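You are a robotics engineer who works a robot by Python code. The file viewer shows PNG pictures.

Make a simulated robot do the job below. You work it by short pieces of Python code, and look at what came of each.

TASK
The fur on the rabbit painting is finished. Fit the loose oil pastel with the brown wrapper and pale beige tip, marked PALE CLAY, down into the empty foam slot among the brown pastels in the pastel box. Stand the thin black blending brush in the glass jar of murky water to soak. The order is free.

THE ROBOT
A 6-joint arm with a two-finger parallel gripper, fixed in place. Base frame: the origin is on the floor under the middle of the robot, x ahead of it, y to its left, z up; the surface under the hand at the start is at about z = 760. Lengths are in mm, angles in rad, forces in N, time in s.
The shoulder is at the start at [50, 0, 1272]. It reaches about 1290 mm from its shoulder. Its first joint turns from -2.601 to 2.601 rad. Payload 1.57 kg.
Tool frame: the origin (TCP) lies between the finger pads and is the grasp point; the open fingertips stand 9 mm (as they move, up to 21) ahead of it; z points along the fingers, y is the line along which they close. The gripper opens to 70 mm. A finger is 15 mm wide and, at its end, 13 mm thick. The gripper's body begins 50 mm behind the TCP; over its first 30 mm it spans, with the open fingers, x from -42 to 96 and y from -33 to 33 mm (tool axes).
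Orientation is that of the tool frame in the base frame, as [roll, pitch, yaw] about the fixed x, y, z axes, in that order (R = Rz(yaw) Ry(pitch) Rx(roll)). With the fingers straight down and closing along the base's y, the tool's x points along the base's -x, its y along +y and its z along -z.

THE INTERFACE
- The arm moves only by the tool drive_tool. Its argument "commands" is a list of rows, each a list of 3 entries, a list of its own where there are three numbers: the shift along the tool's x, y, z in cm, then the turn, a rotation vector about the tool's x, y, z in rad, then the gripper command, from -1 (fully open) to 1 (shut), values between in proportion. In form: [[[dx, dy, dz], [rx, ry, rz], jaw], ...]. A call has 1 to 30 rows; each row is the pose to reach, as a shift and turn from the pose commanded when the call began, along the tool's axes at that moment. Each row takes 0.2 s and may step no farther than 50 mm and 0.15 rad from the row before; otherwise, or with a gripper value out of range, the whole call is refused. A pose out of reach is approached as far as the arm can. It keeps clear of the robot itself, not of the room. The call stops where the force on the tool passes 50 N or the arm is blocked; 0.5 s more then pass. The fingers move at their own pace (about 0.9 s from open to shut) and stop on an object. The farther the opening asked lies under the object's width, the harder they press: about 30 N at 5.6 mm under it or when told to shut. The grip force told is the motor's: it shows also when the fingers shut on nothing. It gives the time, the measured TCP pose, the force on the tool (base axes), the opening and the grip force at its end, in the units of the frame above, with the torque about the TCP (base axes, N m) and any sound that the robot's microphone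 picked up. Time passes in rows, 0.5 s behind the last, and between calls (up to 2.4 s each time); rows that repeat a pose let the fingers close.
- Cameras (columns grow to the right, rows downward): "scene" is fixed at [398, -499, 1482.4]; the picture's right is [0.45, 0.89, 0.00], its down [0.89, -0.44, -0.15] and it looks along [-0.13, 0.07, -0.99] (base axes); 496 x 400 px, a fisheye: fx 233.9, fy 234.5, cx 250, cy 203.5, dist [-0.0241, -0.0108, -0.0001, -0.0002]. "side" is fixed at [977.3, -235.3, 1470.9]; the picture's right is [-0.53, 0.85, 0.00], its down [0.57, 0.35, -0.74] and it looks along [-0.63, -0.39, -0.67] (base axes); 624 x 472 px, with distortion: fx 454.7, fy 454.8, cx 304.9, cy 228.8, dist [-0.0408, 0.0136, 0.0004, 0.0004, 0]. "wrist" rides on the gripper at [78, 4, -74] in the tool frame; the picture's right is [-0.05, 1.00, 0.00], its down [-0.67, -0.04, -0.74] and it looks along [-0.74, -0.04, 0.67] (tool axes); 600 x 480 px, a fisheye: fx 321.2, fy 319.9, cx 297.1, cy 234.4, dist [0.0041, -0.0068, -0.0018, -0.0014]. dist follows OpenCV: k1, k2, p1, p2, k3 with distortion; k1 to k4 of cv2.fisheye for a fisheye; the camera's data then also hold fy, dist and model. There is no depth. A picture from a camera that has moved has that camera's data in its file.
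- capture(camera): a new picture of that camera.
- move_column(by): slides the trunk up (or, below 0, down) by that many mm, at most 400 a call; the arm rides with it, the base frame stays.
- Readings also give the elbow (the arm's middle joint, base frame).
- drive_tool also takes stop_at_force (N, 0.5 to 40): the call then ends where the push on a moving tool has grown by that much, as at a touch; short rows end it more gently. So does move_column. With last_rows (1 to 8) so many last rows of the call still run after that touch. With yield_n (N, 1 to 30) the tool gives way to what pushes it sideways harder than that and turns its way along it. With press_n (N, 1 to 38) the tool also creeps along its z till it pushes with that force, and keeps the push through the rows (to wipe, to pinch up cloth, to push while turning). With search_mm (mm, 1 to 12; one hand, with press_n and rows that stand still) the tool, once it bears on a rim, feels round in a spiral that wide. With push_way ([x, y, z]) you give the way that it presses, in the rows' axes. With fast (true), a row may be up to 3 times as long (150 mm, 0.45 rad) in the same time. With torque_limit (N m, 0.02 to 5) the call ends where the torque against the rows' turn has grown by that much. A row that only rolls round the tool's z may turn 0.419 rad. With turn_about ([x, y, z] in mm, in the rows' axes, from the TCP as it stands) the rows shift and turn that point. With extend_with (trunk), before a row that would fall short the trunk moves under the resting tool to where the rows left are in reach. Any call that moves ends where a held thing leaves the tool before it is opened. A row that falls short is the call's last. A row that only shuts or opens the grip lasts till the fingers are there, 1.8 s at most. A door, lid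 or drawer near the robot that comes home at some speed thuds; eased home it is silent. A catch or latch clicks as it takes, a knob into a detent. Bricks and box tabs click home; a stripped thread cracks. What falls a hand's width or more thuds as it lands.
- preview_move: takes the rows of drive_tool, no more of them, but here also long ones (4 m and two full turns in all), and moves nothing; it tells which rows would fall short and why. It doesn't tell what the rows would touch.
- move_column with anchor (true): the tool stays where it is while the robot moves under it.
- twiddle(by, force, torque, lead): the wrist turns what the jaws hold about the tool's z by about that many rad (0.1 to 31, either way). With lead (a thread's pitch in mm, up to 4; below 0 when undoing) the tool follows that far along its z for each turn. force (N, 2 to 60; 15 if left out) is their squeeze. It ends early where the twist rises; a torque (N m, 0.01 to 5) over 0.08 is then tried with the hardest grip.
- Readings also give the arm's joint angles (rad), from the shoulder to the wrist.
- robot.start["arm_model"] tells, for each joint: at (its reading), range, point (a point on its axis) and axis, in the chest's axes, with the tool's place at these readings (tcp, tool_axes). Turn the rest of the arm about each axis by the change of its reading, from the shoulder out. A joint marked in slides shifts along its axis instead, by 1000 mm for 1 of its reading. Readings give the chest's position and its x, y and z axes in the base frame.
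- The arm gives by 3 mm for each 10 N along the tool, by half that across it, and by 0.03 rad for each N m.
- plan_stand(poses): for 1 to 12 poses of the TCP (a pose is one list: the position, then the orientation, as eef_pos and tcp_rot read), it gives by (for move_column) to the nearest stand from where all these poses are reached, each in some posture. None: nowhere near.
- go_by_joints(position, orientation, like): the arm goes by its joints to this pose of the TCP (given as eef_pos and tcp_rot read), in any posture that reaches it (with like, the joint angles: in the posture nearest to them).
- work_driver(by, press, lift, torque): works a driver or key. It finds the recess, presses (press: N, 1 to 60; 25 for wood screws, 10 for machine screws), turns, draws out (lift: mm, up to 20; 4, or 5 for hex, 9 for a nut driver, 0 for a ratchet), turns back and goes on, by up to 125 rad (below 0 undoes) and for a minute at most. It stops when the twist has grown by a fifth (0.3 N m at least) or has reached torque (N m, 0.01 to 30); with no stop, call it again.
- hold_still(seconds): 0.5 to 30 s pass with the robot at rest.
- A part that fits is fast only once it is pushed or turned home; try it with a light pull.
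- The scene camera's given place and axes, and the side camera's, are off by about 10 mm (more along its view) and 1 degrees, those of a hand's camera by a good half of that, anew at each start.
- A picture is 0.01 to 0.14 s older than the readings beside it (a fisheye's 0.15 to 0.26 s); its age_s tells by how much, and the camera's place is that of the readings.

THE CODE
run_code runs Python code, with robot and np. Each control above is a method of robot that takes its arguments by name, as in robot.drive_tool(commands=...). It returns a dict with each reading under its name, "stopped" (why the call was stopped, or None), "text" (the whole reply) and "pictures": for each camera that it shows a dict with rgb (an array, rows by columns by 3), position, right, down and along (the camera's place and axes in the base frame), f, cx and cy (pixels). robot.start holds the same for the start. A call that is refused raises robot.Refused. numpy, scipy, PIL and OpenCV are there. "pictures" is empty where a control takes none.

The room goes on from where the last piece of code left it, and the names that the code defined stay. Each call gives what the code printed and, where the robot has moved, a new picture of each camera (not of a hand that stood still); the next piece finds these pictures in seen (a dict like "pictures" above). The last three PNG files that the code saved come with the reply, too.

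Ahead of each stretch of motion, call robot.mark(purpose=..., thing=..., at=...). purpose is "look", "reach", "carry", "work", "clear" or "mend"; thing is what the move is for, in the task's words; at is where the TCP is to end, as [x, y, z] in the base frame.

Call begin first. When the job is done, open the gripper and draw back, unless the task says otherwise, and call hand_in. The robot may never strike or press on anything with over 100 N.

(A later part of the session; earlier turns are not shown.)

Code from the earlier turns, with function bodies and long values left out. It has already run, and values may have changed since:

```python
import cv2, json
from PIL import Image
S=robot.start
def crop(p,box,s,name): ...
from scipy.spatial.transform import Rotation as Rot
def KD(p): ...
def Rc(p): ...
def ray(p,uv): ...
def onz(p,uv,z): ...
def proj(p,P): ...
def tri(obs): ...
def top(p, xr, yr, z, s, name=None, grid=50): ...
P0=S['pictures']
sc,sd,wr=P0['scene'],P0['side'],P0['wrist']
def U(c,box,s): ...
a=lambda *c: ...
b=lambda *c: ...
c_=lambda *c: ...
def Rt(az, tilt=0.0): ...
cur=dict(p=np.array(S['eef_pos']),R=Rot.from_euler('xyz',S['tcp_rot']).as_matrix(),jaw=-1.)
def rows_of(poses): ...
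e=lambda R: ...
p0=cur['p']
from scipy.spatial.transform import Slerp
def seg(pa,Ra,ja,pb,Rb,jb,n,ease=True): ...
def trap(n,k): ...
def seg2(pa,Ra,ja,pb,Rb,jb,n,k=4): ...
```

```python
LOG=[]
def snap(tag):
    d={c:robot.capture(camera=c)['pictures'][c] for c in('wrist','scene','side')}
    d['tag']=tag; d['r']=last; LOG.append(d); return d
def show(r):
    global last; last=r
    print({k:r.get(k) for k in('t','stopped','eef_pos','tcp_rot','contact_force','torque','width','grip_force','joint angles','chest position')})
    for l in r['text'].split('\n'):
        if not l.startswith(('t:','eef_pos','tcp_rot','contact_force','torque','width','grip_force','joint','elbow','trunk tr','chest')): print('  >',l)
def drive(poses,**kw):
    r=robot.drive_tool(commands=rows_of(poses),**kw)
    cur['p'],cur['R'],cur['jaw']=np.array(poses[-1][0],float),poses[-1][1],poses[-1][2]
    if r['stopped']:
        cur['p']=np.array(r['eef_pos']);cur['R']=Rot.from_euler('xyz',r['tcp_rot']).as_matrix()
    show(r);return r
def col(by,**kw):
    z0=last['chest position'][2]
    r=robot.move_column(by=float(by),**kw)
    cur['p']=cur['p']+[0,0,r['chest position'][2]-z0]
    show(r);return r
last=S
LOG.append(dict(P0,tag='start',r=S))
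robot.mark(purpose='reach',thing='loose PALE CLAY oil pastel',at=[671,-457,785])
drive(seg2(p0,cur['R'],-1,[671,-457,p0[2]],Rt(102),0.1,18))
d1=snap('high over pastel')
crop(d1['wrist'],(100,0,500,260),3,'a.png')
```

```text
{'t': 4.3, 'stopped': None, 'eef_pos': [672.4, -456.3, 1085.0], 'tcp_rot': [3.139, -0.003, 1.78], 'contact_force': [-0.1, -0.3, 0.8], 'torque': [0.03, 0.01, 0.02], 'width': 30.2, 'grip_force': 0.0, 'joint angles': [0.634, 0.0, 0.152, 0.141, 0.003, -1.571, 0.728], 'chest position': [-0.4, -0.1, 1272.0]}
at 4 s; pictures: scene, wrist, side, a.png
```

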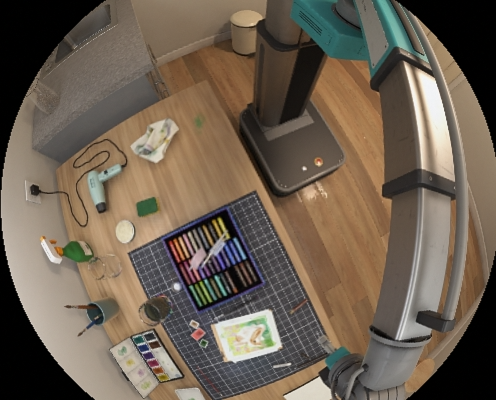

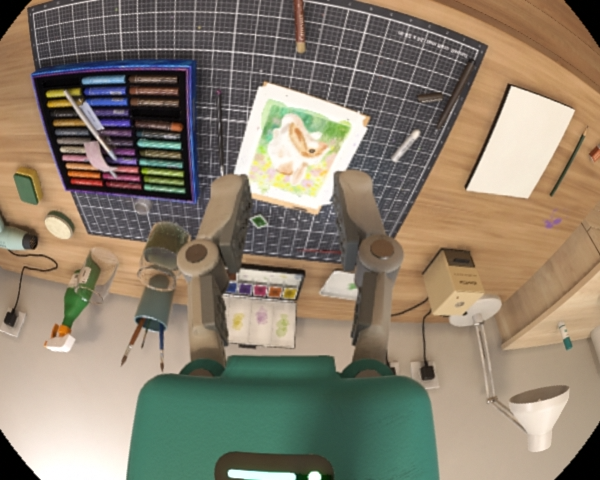

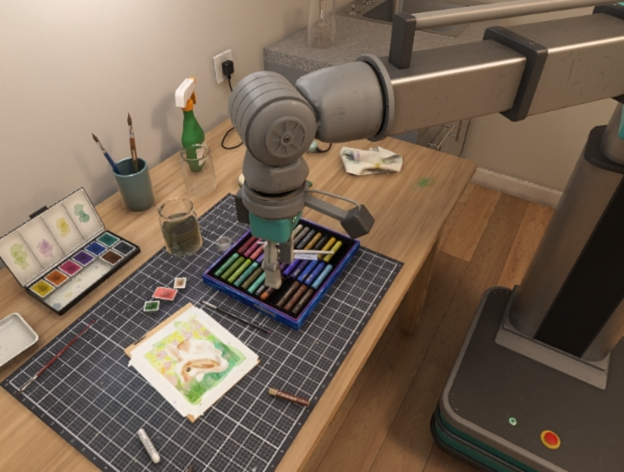

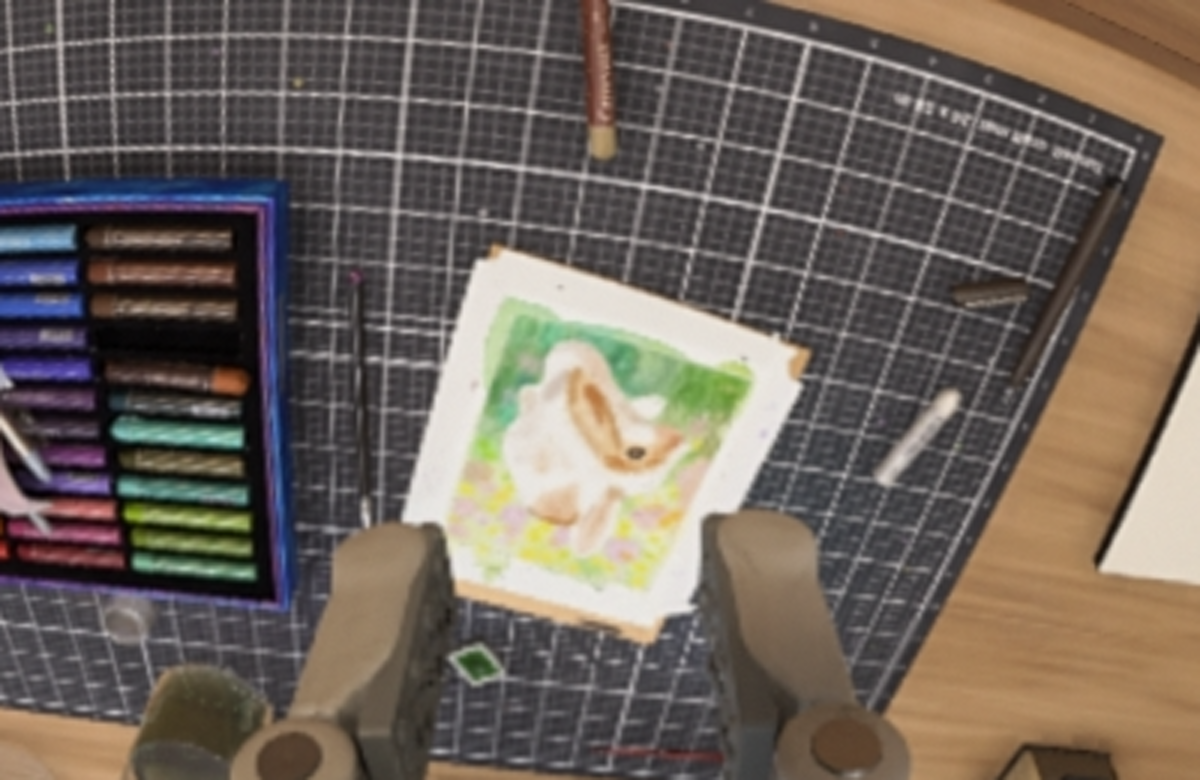

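```python
col(-250)
d2=snap('hover pastel')
crop(d2['wrist'],(200,20,400,220),5,'a.png')
top(d2['wrist'],(590,760),(-560,-390),762,6,'b.png',grid=10)
top(d1['wrist'],(250,930),(-920,-390),762,1.6,'c.png',grid=50)
```

```text
{'t': 7.4, 'stopped': None, 'eef_pos': [673.9, -456.0, 835.9], 'tcp_rot': [3.139, -0.003, 1.782], 'contact_force': [0.5, 0.1, 0.2], 'torque': [0.0, -0.02, 0.01], 'width': 30.2, 'grip_force': 0.1, 'joint angles': [0.632, 0.0, 0.152, 0.141, 0.003, -1.571, 0.728], 'chest position': [-1.3, -0.1, 1021.8]}
at 7 s; pictures: scene, wrist, side, a.png, b.png, c.png
```

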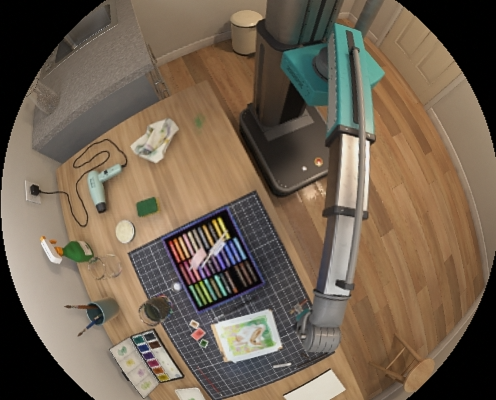

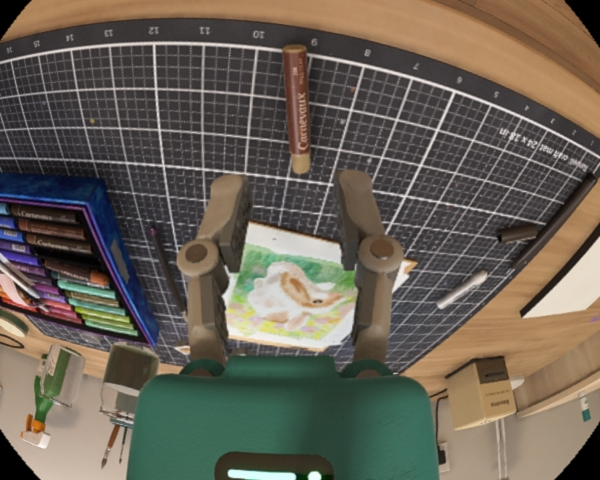

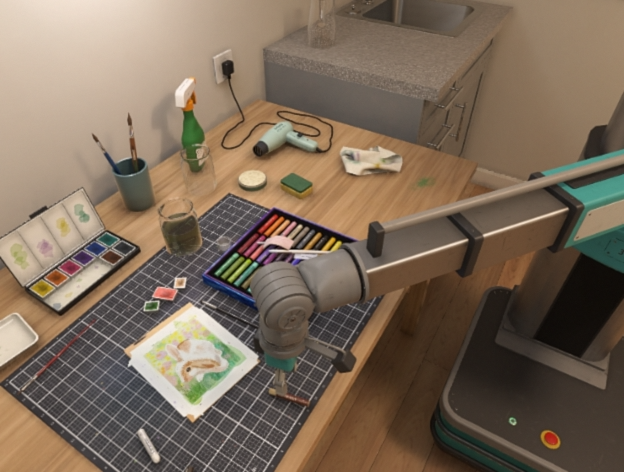

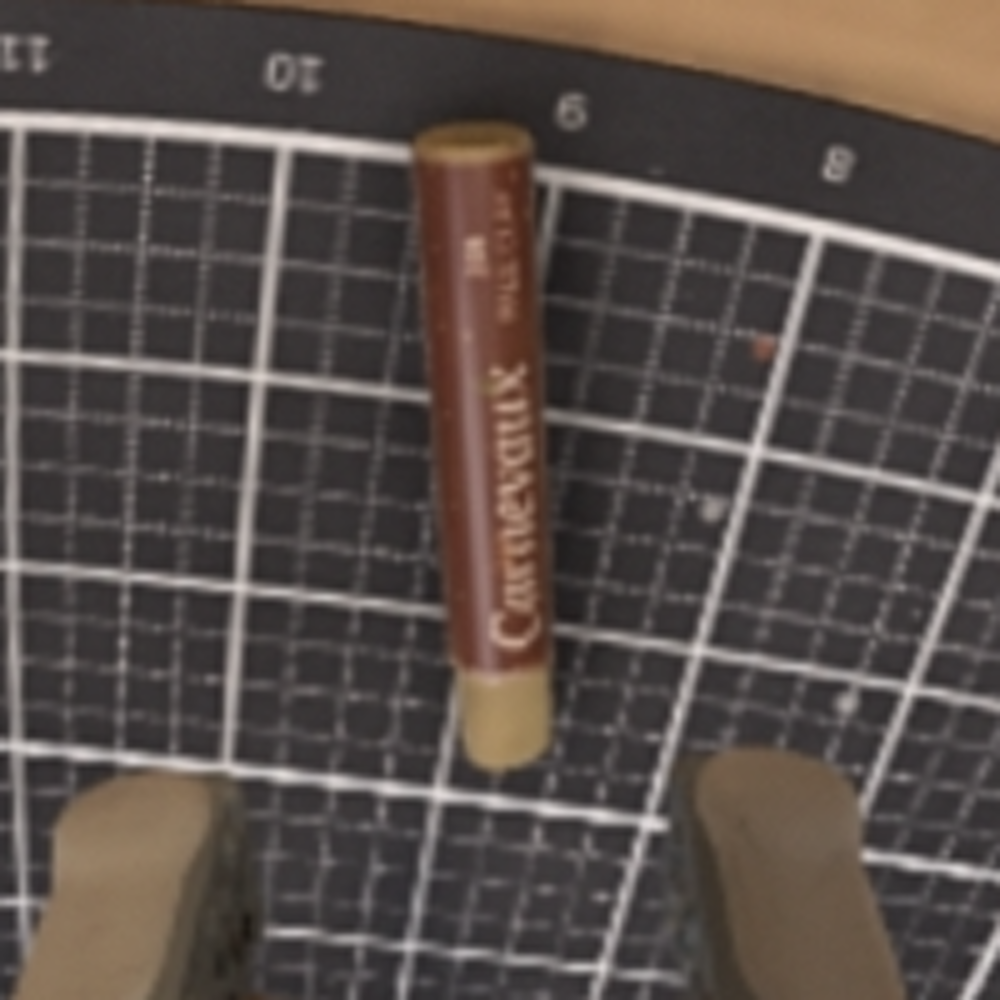

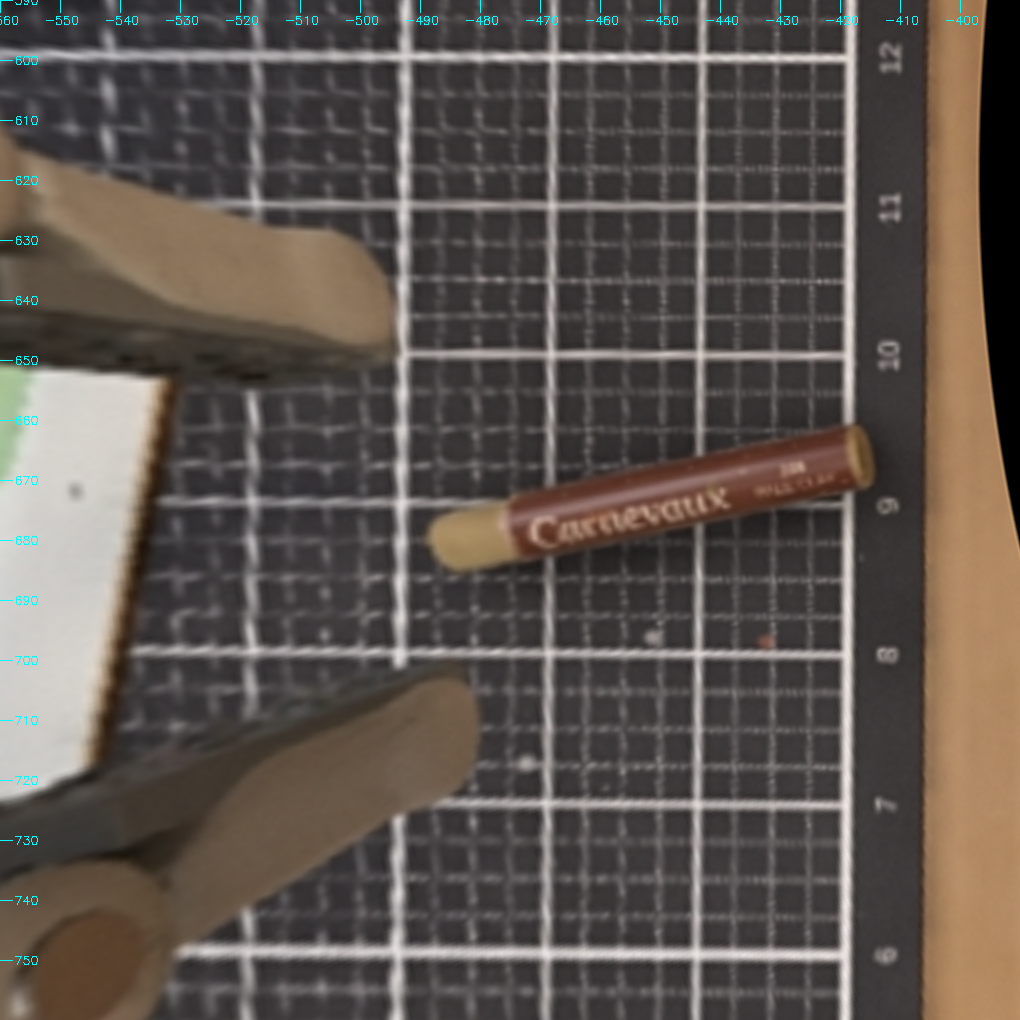

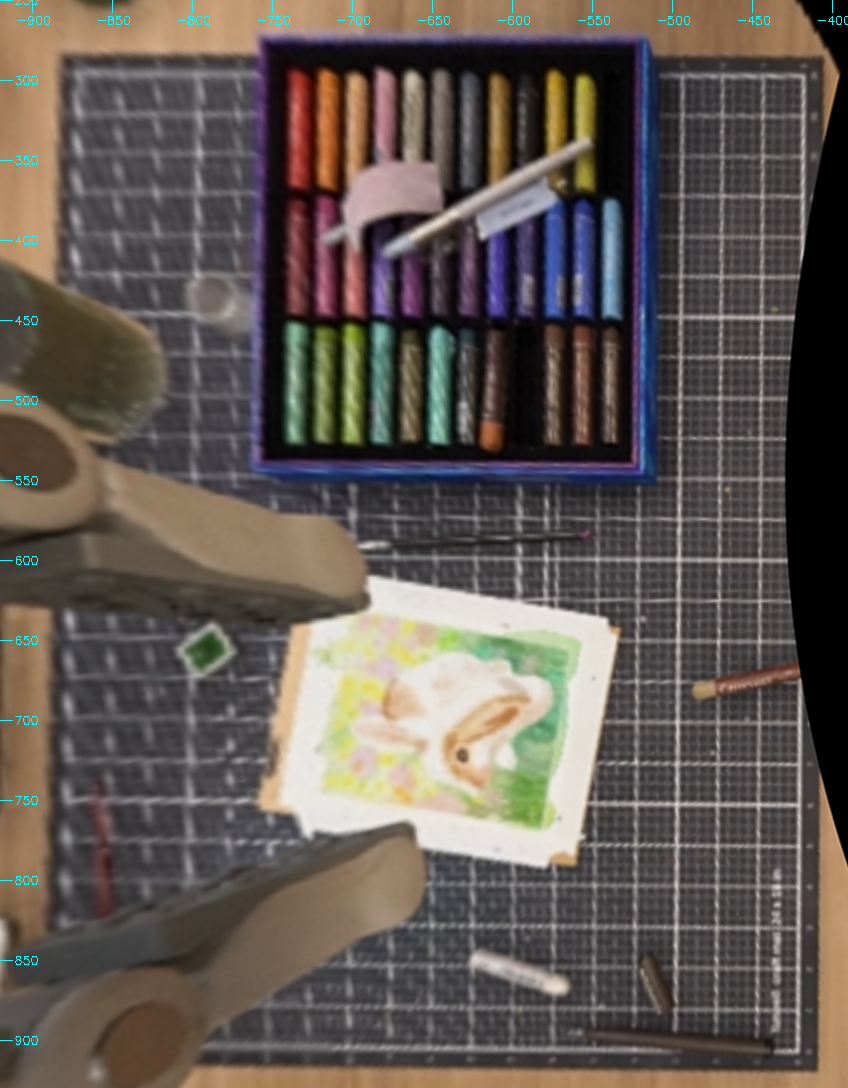

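```python
from scipy.optimize import least_squares
from scipy.ndimage import gaussian_filter1d
def matP(m,ij):
    ij=np.array(ij,float).reshape(-1,2);c,s=np.cos(m[3]),np.sin(m[3]);u=-m[4]*ij[:,0];v=-m[5]*ij[:,1]
    return np.c_[m[0]+c*u-s*v,m[1]+s*u+c*v,np.full(len(ij),m[2])]
def detect(p,m,rng=5.,minres=0.5):
    g=cv2.cvtColor(np.ascontiguousarray(p['rgb']),cv2.COLOR_RGB2GRAY).astype(np.float32)
    sat=(p['rgb'].max(2).astype(np.float32)-p['rgb'].min(2))
    t=np.arange(-11,11.01,0.25);A,B=np.meshgrid(t,t,indexing='ij');out=[]
    H,W=g.shape
    for i in range(1,24):
        for j in range(1,18):
            ij=np.c_[i+A.ravel()/25.4,j+B.ravel()/25.4]
            uv=proj(p,matP(m,ij)).astype(np.float32)
            if uv.min()<2 or uv[:,0].max()>W-3 or uv[:,1].max()>H-3: continue
            q=proj(p,matP(m,[[i,j],[i+1/25.4,j],[i,j+1/25.4]]));sv=np.linalg.svd(q[1:]-q[0])[1]
            if sv[-1]<minres: continue
            mu,mv=uv[:,0].reshape(A.shape),uv[:,1].reshape(A.shape)
            pa=cv2.remap(g,mu,mv,cv2.INTER_CUBIC)
            if np.percentile(cv2.remap(sat,mu,mv,cv2.INTER_LINEAR),97)>20 or np.median(pa)>130: continue
            off=[]
            for ax in(1,0):
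                pr=gaussian_filter1d(pa.mean(ax),2);w=np.abs(t)<=rng;k=np.argmax(np.where(w,pr,-1))
                line=pa[k] if ax==1 else pa[:,k]
                if abs(t[k])>=rng-0.3 or pr[k]-np.median(pr)<18 or min(line[:30].mean(),line[-30:].mean())-np.median(pr)<10: break
                off.append(t[k]+0.25*0.5*(pr[k-1]-pr[k+1])/(pr[k-1]-2*pr[k]+pr[k+1]))
            if len(off)==2: out.append((i,j,*proj(p,matP(m,[i+off[0]/25.4,j+off[1]/25.4]))[0]))
    return np.array(out)
def moved(p,x):
    q=dict(p);R=Rot.from_rotvec(x[3:]).as_matrix()@Rc(p);q['position']=np.array(p['position'])+x[:3];q['right'],q['down'],q['along']=R.T;return q
def pnp(p,m,o):
    f=lambda x:(proj(moved(p,x),matP(m,o[:,:2]))-o[:,2:]).ravel()
    s=least_squares(f,np.zeros(6),loss='cauchy',f_scale=0.3,x_scale=[1,1,1,.003,.003,.003]);return moved(p,s.x),s.x,np.median(np.abs(s.fun))
inits={'w0':(wr,[904,-420,759,0,25.4,25.4],0.3),'w1':(d1['wrist'],[906,-421,762,-0.003,25.4,25.2],0.4),'w2':(d2['wrist'],[898.5,-419.7,762,-0.004,24.9,24.8],0.5),'side':(sd,[907,-423,762,0,25.4,25.3],0.3),'scene':(sc,[894,-430,762,0,25.5,25.5],0.2)}
OBS={}
for k,(p,m,mr) in inits.items():
    q=p
    for it in range(3):
        o=detect(q,m,8 if it==0 else 4,mr); q,x,er=pnp(p,m,o)
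    res=np.linalg.norm(proj(q,matP(m,o[:,:2]))-o[:,2:],axis=1);o=o[res<0.8]
    OBS[k]=o;print(k,len(o),np.round(x,4),er)
    if k in('w0','w2','scene'):
        im=cv2.resize(np.ascontiguousarray(p['rgb']),None,fx=2,fy=2,interpolation=cv2.INTER_CUBIC)
        for u,v in o[:,2:]: cv2.circle(im,(int(2*u+1),int(2*v+1)),2,(255,0,0),-1)
        for u,v in proj(q,matP(m,[[0,0],[24,0],[24,18],[0,18],[12,0]])): cv2.circle(im,(int(2*u+1),int(2*v+1)),4,(0,255,0),1)
        Image.fromarray(im).save(k+'.png')
```

```text
w0 7 [-4.9180e-01  3.2576e+00 -5.7595e+00 -8.7000e-03 -7.2000e-03  4.2000e-03] 0.14063456479009062
w1 100 [ 3.9850e+00 -1.8983e+00 -7.9500e-02  5.7000e-03  7.6000e-03  3.1000e-03] 0.09027756338196014
w2 56 [ 1.3736e+00  1.0280e-01  1.2980e-01 -5.0000e-04  7.1000e-03 -0.0000e+00] 0.0676599337819681
side 144 [ 4.2216e+00 -1.8565e+00 -4.1630e-01  6.0000e-04  3.2000e-03 -7.8000e-03] 0.06456574533569892
scene 112 [ 6.40700e-01 -1.13916e+01  1.61510e+00  1.48000e-02  7.00000e-04
  5.70000e-03] 0.11624236711048752
at 7 s; pictures: w0.png, w2.png, scene.png
```

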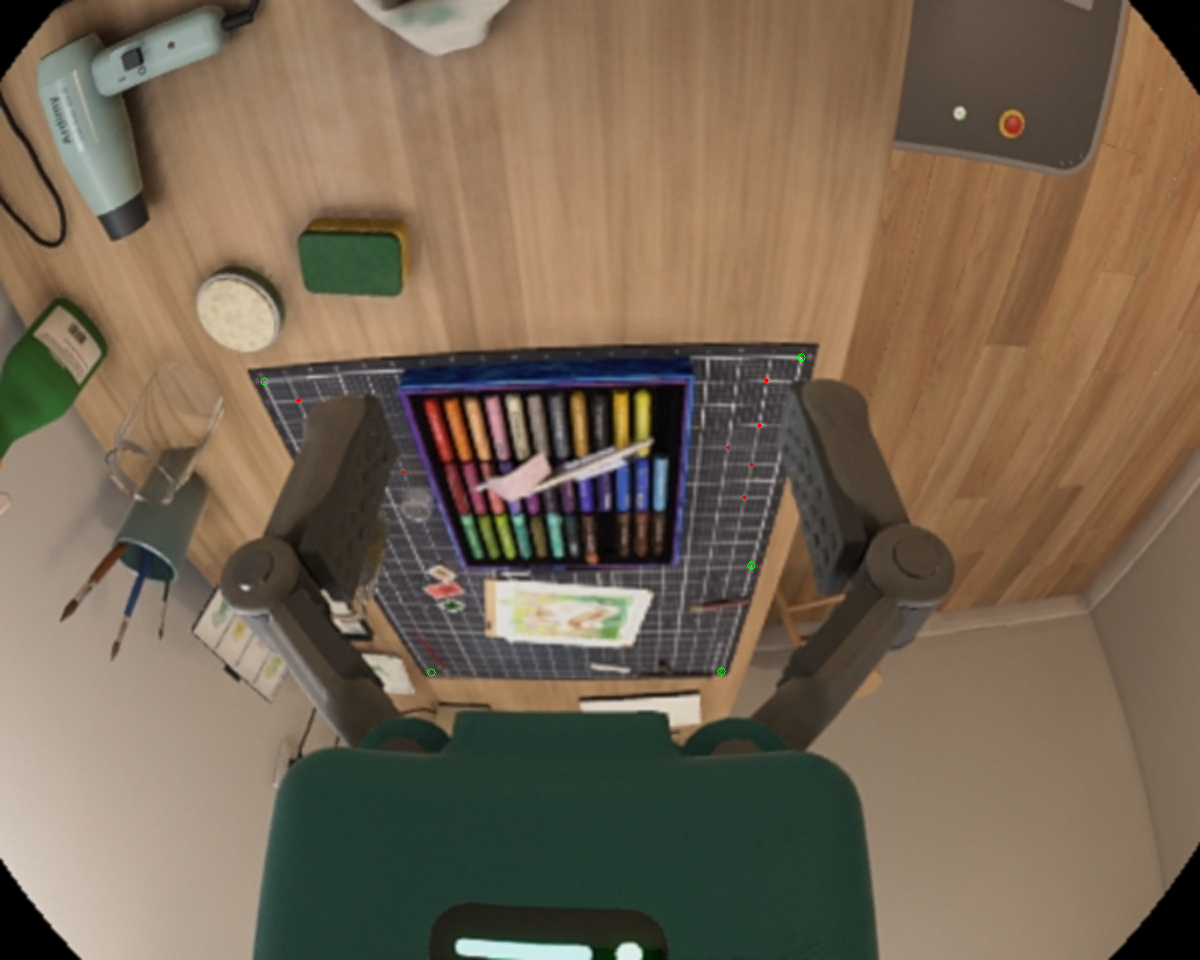

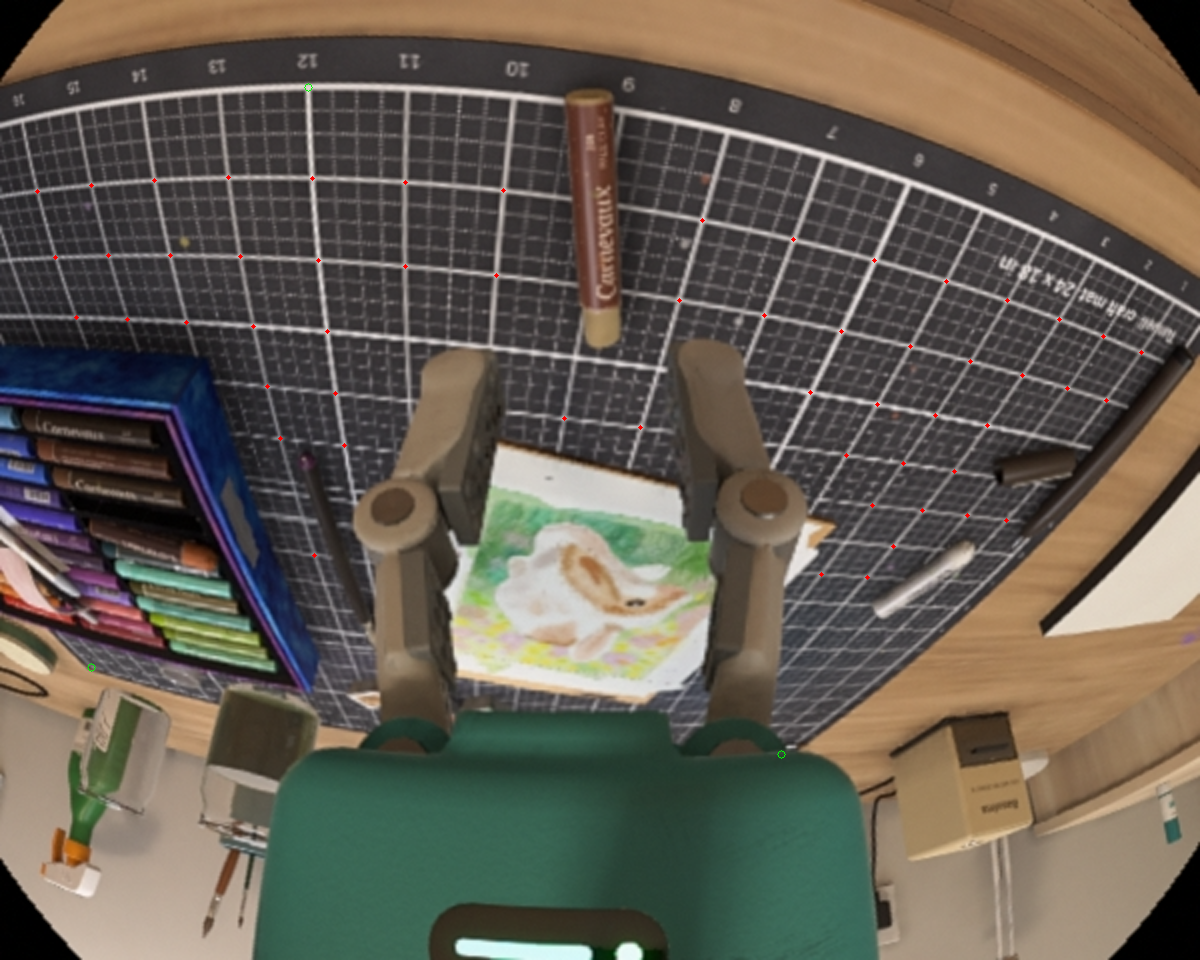

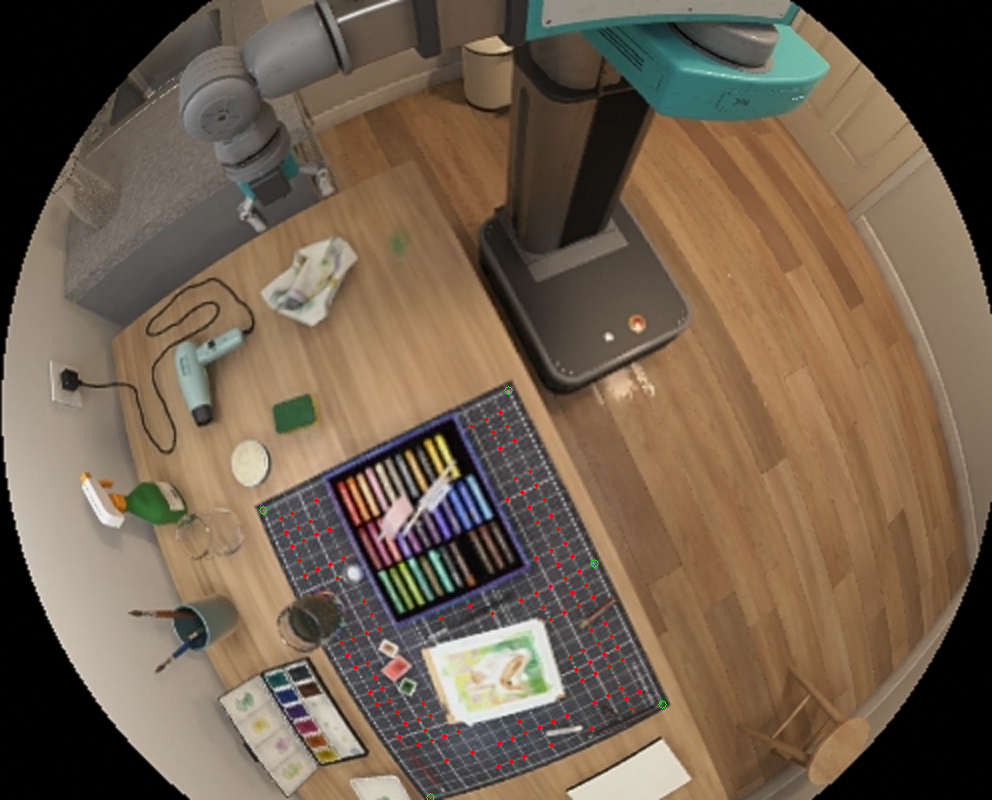

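```python
def toolRp(r): return Rot.from_euler('xyz',r['tcp_rot']).as_matrix(),np.array(r['eef_pos'])
for d in LOG:
    R,p=toolRp(d['r']);print(np.round(R.T@(d['wrist']['position']-p),2),np.round(R.T@Rc(d['wrist']),4).T.tolist())
def wcal(d,h):
    R,p=toolRp(d['r']);return moved(d['wrist'],np.r_[R@h[:3],R@h[3:]])
OBS['w0']=np.r_[OBS['w0'][:7],[[24,0,*c_(1153,96)]]]
views=[(LOG[0],OBS['w0']),(d1,OBS['w1']),(d2,OBS['w2'])]
def solve(views,freescale=False):
    def f(x):
        h=x[:6];m=np.r_[x[6:10],25.4+x[10],25.4+x[11]];res=[h[:3]/4,h[3:]/0.01,x[10:12]/(1 if freescale else 0.005)]
        for n,(d,o) in enumerate(views):
            e_=x[12+6*n:18+6*n]
            res+= [(proj(moved(wcal(d,h),e_),matP(m,o[:,:2]))-o[:,2:]).ravel()/0.3,e_[:3]/0.3,e_[3:]/0.001]
        return np.concatenate(res)
    x0=np.r_[np.zeros(6),905,-420,760,0,0,0,np.zeros(6*len(views))]
    s=least_squares(f,x0,loss='soft_l1',x_scale='jac');sdv=np.sqrt(np.diag(np.linalg.inv(s.jac.T@s.jac)))
    np.set_printoptions(suppress=True,precision=4,linewidth=150)
    print('h',s.x[:6],'\n  sd',sdv[:6],'\nmat',s.x[6:12],'\n  sd',sdv[6:12]);print(s.x[12:].reshape(-1,6),s.cost)
    return s.x[:6],np.r_[s.x[6:10],25.4+s.x[10],25.4+s.x[11]]
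solve(views,True);H,M=solve(views)
```

```text
[ 77.77   5.19 -73.52] [[-0.0538, 0.9986, -0.0008], [-0.666, -0.0364, -0.745], [-0.7439, -0.0396, 0.6671]]
[ 77.48   4.63 -74.06] [[-0.0541, 0.9985, 0.0008], [-0.6658, -0.0354, -0.7453], [-0.7442, -0.0407, 0.6667]]
[ 78.88   3.96 -73.85] [[-0.0531, 0.9987, 0.0014], [-0.6661, -0.0344, -0.7451], [-0.744, -0.0405, 0.667]]
h [ 4.7354  6.1687  0.0105  0.008  -0.0008 -0.0041] 
  sd [3.2407 4.3637 4.     0.0009 0.0013 0.0092] 
mat [ 910.4801 -415.2093  757.0408   -0.0007    0.3674    0.3547] 
  sd [4.5434 4.4596 4.0394 0.0092 0.0485 0.0534]
[[-0.0205 -0.0009 -0.0106 -0.0001 -0.      0.0002]
 [ 0.0317  0.4685 -0.0534  0.0007  0.0003  0.0006]
 [-0.0111 -0.4631  0.0646 -0.0006 -0.0004 -0.0009]] 28.99056058870857
h [-0.9769  0.9282 -0.0027  0.008  -0.001  -0.0056] 
  sd [2.1787 2.9472 4.     0.0009 0.0012 0.0064] 
mat [ 903.1348 -420.9651  762.2924    0.0008    0.0012   -0.0003] 
  sd [3.0391 3.0684 4.0471 0.0064 0.0051 0.0049]
[[-0.0006  0.0062 -0.0497 -0.      0.      0.0003]
 [ 0.0191  0.4262 -0.4499  0.0008  0.0003  0.0005]
 [-0.0185 -0.4613  3.1097 -0.0009 -0.0003 -0.001 ]] 38.17250774383731
at 7 s; pictures: none, as the robot has not moved
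```

```python
def gcrop(p,box,s,name,gam=0.6,pts=None,step=10):
    im=p['rgb'];x0,y0,x1,y1=box
    o=cv2.resize(np.ascontiguousarray(im[y0:y1,x0:x1]),None,fx=s,fy=s,interpolation=cv2.INTER_CUBIC)
    o=(255*(o/255.)**gam).astype(np.uint8)
    if pts is not None:
        for u,v in np.array(pts).reshape(-1,2): cv2.circle(o,(int(round((u-x0+.5)*s-.5)),int(round((v-y0+.5)*s-.5))),1,(0,255,0),-1)
    if name: Image.fromarray(o).save(name)
    return o
gcrop(wr,(100,170,490,330),4,'a.png');gcrop(d1['wrist'],(165,155,415,295),6,'b.png')
```

```text
at 7 s; pictures: a.png, b.png
```

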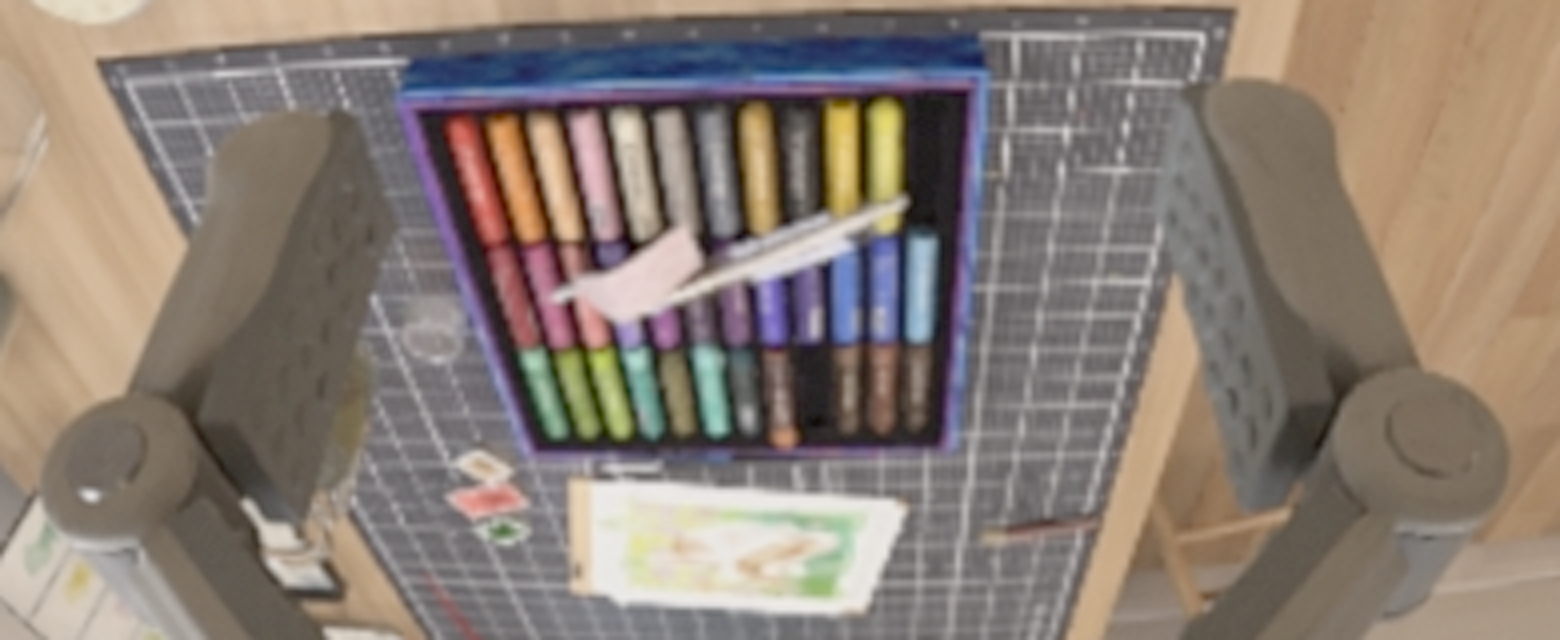

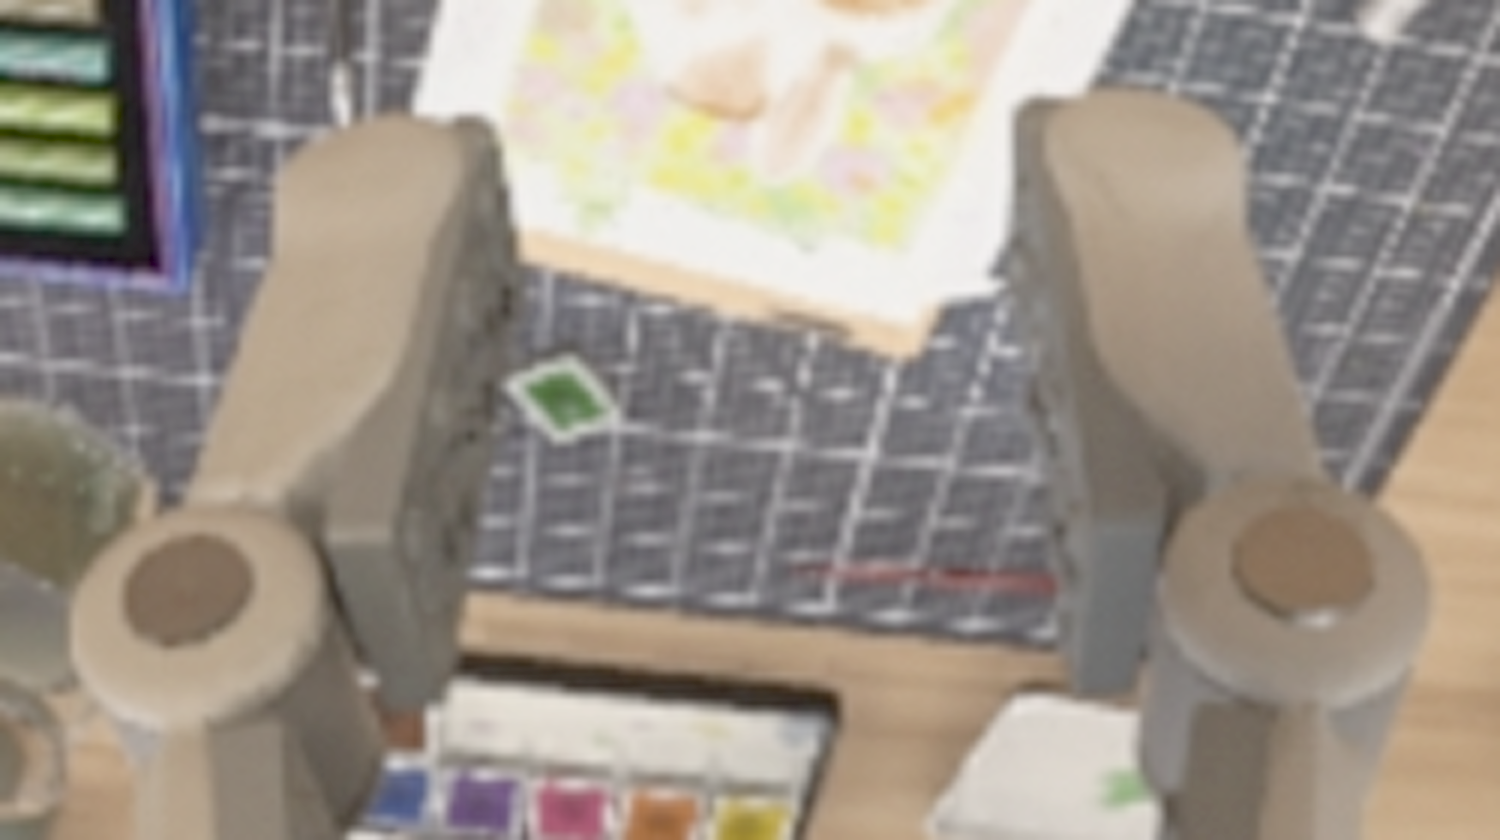

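```python
R0=np.array([[-0.0537,0.9986,0.0005],[-0.666,-0.0354,-0.7451],[-0.744,-0.0403,0.667]]).T
u_,_,v_=np.linalg.svd(R0);R0=u_@v_
C0=np.array([78.0,4.4,-73.8])
def tcam(h,rgb=None):
    q=dict(wr);q['position']=C0+h[:3];q['right'],q['down'],q['along']=(Rot.from_rotvec(h[3:]).as_matrix()@R0).T
    if rgb is not None:q['rgb']=rgb
    return q
fa=lambda *c:U(c,(100,170),4);fb=lambda *c:U(c,(165,155),6)
pairs={'open tip near':(fa(352,113),fa(1184,90),69.4),'open tip far':(fa(396,212),fa(1160,192),69.4),'open base far':(fa(303,518),fa(1243,510),69.4),
'30 tip near':(fb(490,120),fb(1019,103),30.2),'30 tip far':(fb(520,258),fb(1008,243),30.2),'30 base far':(fb(447,700),fb(1070,693),30.2),'30 base near':(fb(403,536),fb(1082,523),30.2),
'cap open':(fa(100,458),fa(1432,434),69.4+24),'cap 30':(fb(188,588),fb(1304,562),30.2+24)}
for h in (np.zeros(6),np.array([0,0,0,.008,-.001,-.004])):
    tc=tcam(h)
    for k,(l,r_,w) in pairs.items():
        dl,dr=ray(tc,l)[0],ray(tc,r_)[0]
        s=np.linalg.lstsq(np.c_[-dl,dr],[0,w,0],rcond=None)[0]
        print(k,np.round(tc['position']+dl*s[0],1),np.round(tc['position']+dr*s[1],1),'mid y',round((tc['position']+(dl*s[0]+dr*s[1])/2)[1],2))
```

```text
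open tip near [ 10.9 -36.3   4.8] [10.1 33.   4.2] mid y -1.65
open tip far [ -2.3 -36.2   5.7] [-2.8 33.2  5.2] mid y -1.53
open base far [ -0.5 -36.5 -27.9] [ -1.1  32.9 -28.9] mid y -1.83
30 tip near [ 12.1 -16.7  13.8] [11.8 13.5 13.6] mid y -1.61
30 tip far [ -0.  -17.   15.4] [-0.3 13.2 15.2] mid y -1.86
30 base far [  2.8 -16.7 -20.1] [  2.5  13.5 -20.5] mid y -1.59
30 base near [ 13.9 -16.7 -18.9] [ 13.6  13.5 -19.3] mid y -1.58
cap open [  9.3 -49.2 -29.2] [  8.9  44.2 -29.9] mid y -2.51
cap 30 [  7.8 -29.4 -16.6] [  7.4  24.8 -17. ] mid y -2.27
open tip near [ 10.6 -36.7   4.5] [10.3 32.7  4.2] mid y -2.05
open tip far [ -2.6 -36.6   5.4] [-2.7 32.8  5.2] mid y -1.87
open base far [ -0.7 -36.6 -28.3] [ -1.   32.8 -28.7] mid y -1.88
30 tip near [ 11.9 -17.2  13.6] [11.8 13.  13.6] mid y -2.05
30 tip far [ -0.2 -17.4  15.2] [-0.3 12.8 15.2] mid y -2.26
30 base far [  2.6 -16.8 -20.3] [  2.5  13.4 -20.6] mid y -1.72
30 base near [ 13.7 -16.9 -19.1] [ 13.6  13.3 -19.3] mid y -1.76
cap open [  9.  -49.3 -29.7] [  9.1  44.1 -29.7] mid y -2.62
cap 30 [  7.5 -29.6 -17. ] [  7.5  24.6 -17. ] mid y -2.46
at 7 s; pictures: none, as the robot has not moved
```

```python
hp=np.array([-2.8,2.1,1.8,0,0,-0.004]);hs=np.array([1,.3,1.2,.01,.01,.003])
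def solve(views):
    def f(x):
        h=x[:6];m=np.r_[x[6:10],25.4+x[10],25.4+x[11]];res=[(h-hp)/hs,[x[10],(x[10]-x[11])/0.01]]
        for n,(d,o) in enumerate(views):
            e_=x[12+6*n:18+6*n]
            res+= [(proj(moved(wcal(d,h),e_),matP(m,o[:,:2]))-o[:,2:]).ravel()/0.3,e_[:3]/0.5,e_[3:]/0.0012]
        return np.concatenate(res)
    x0=np.r_[hp,905,-420,760,0,.3,.3,np.zeros(6*len(views))]
    s=least_squares(f,x0,loss='soft_l1',x_scale='jac');sdv=np.sqrt(np.diag(np.linalg.inv(s.jac.T@s.jac)))
    print('h',s.x[:6],'\n  sd',sdv[:6],'\nmat',s.x[6:12],'\n  sd',sdv[6:12]);print(s.x[12:].reshape(-1,6),s.cost)
    for n,(d,o) in enumerate(views): d['w']=moved(wcal(d,s.x[:6]),s.x[12+6*n:18+6*n])
    return s.x[:6],np.r_[s.x[6:10],25.4+s.x[10],25.4+s.x[11]]
H,M=solve(views)
SD,xsd,_=pnp(sd,M,OBS['side']);SC,xsc,_=pnp(sc,M,OBS['scene']);print(xsd,xsc)
zm=M[2]
top(d2['w'],(640,710),(-500,-400),zm+5.4,10,'a.png',grid=10)
o=[top(q,(440,560),(-650,-510),zm+17,4,grid=20) for q in(SC,SD,d1['w'],d2['w'])]
Image.fromarray((255*(np.vstack([np.hstack(o[:2]),np.hstack(o[2:])])/255.)**0.6).astype(np.uint8)).save('b.png')
def fingerpts(r,tip):
    R,p=toolRp(r);w=r['width']/2
    return np.array([p+R@[x,s*y,tip] for x in(-7.5,7.5) for s in(-1,1) for y in(w,w+8)])
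o=[]
for d,tip in((LOG[0],9),(d1,20),(d2,20)):
    q=moved(d['side'],xsd);uv=proj(q,fingerpts(d['r'],tip));c=uv.mean(0).astype(int)
    o.append(gcrop(q,(c[0]-28,c[1]-35,c[0]+28,c[1]+21),9,None,0.8,uv))
Image.fromarray(np.hstack(o)).save('c.png')
```

```text
h [-1.6323  2.1378  1.8037  0.0082 -0.0009 -0.0035] 
  sd [1.654  0.3017 1.2    0.001  0.0012 0.002 ] 
mat [ 904.795  -421.869   759.9104   -0.0013    0.0405    0.0386] 
  sd [0.8293 1.9718 1.8438 0.0021 0.0765 0.076 ]
[[-0.168  -0.0653 -0.1423 -0.0003  0.0004  0.0001]
 [ 0.1298  0.6573 -0.505   0.0003  0.0002  0.0006]
 [ 0.0336 -0.4469  2.7847 -0.0008 -0.0005 -0.0009]] 32.03415601703273
[ 0.8097  1.7803 -0.6191 -0.0023  0.0009 -0.0083] [12.4489 -2.4816 -2.188   0.0148  0.0006  0.0044]
at 7 s; pictures: a.png, b.png, c.png
```

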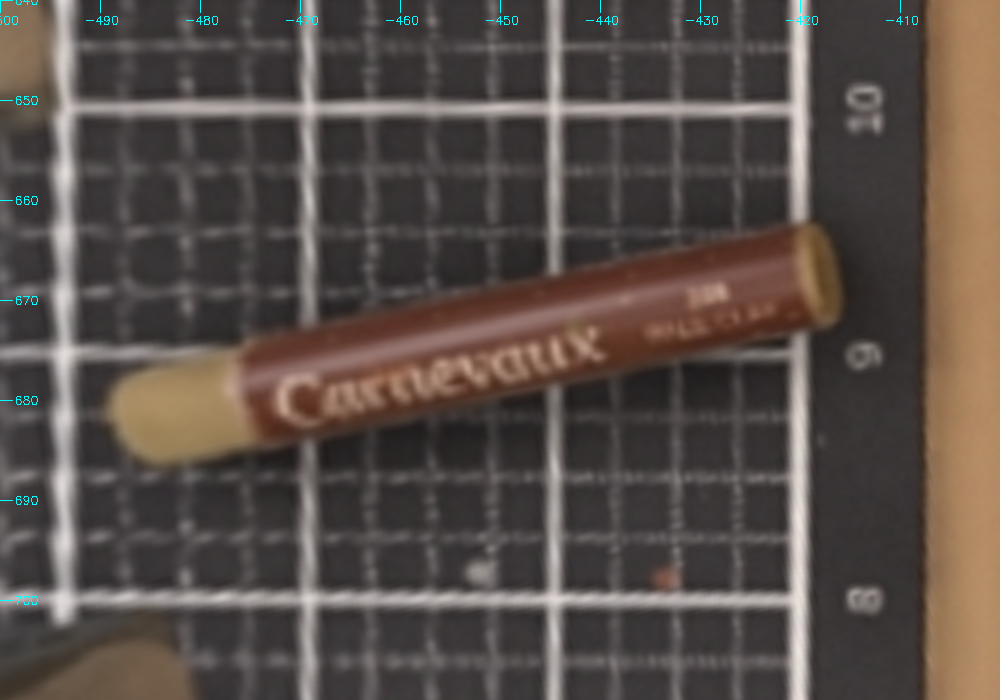

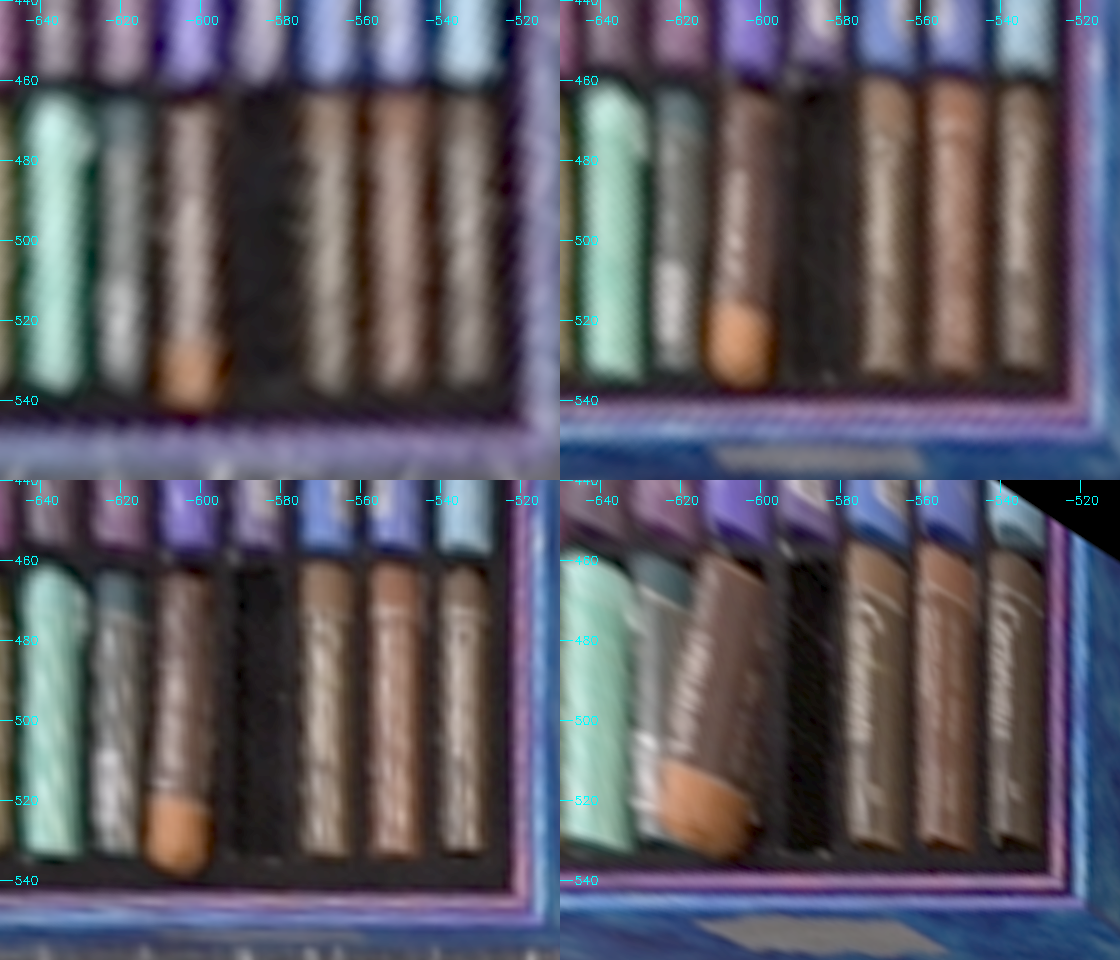

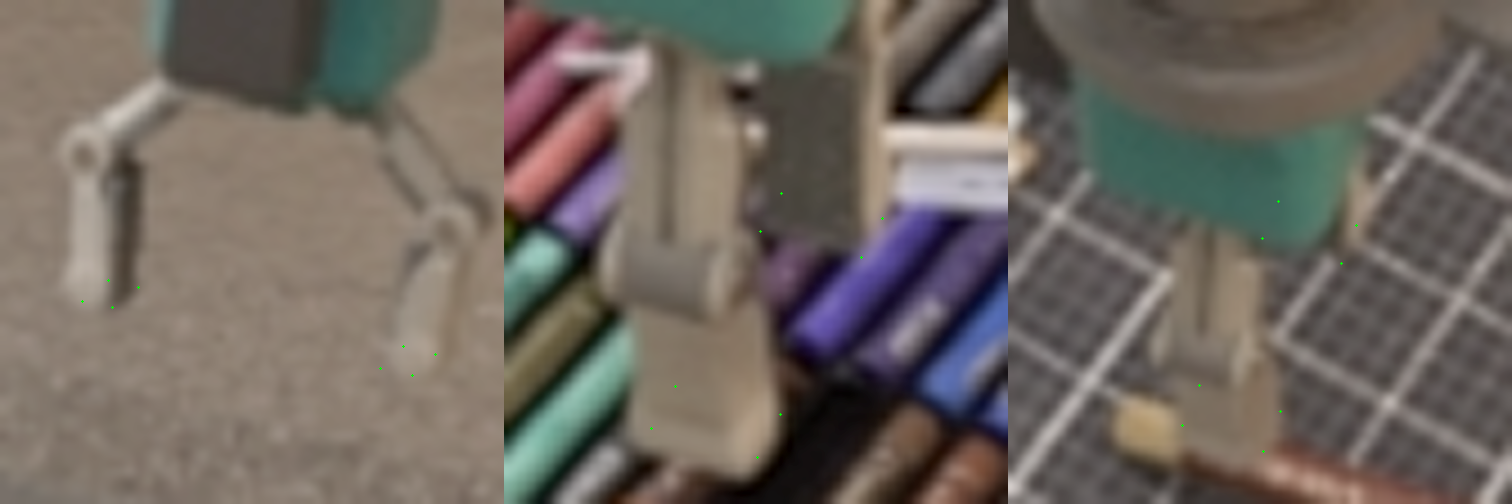

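```python
gcrop(d2['w'],(0,185,130,315),8,'a.png',0.5);gcrop(d1['w'],(115,60,205,155),11,'b.png',0.5);gcrop(LOG[0]['w'],(270,245,345,290),14,'c.png',0.5)
print(d2['w']['position'],d1['w']['position'],SC['position'],SD['position'])
```

```text
[ 663.5695 -379.8885  910.9816] [ 663.2634 -380.2891 1156.9919] [ 410.4489 -501.4816 1480.212 ] [ 978.1097 -233.5197 1470.2809]
at 7 s; pictures: a.png, b.png, c.png
```

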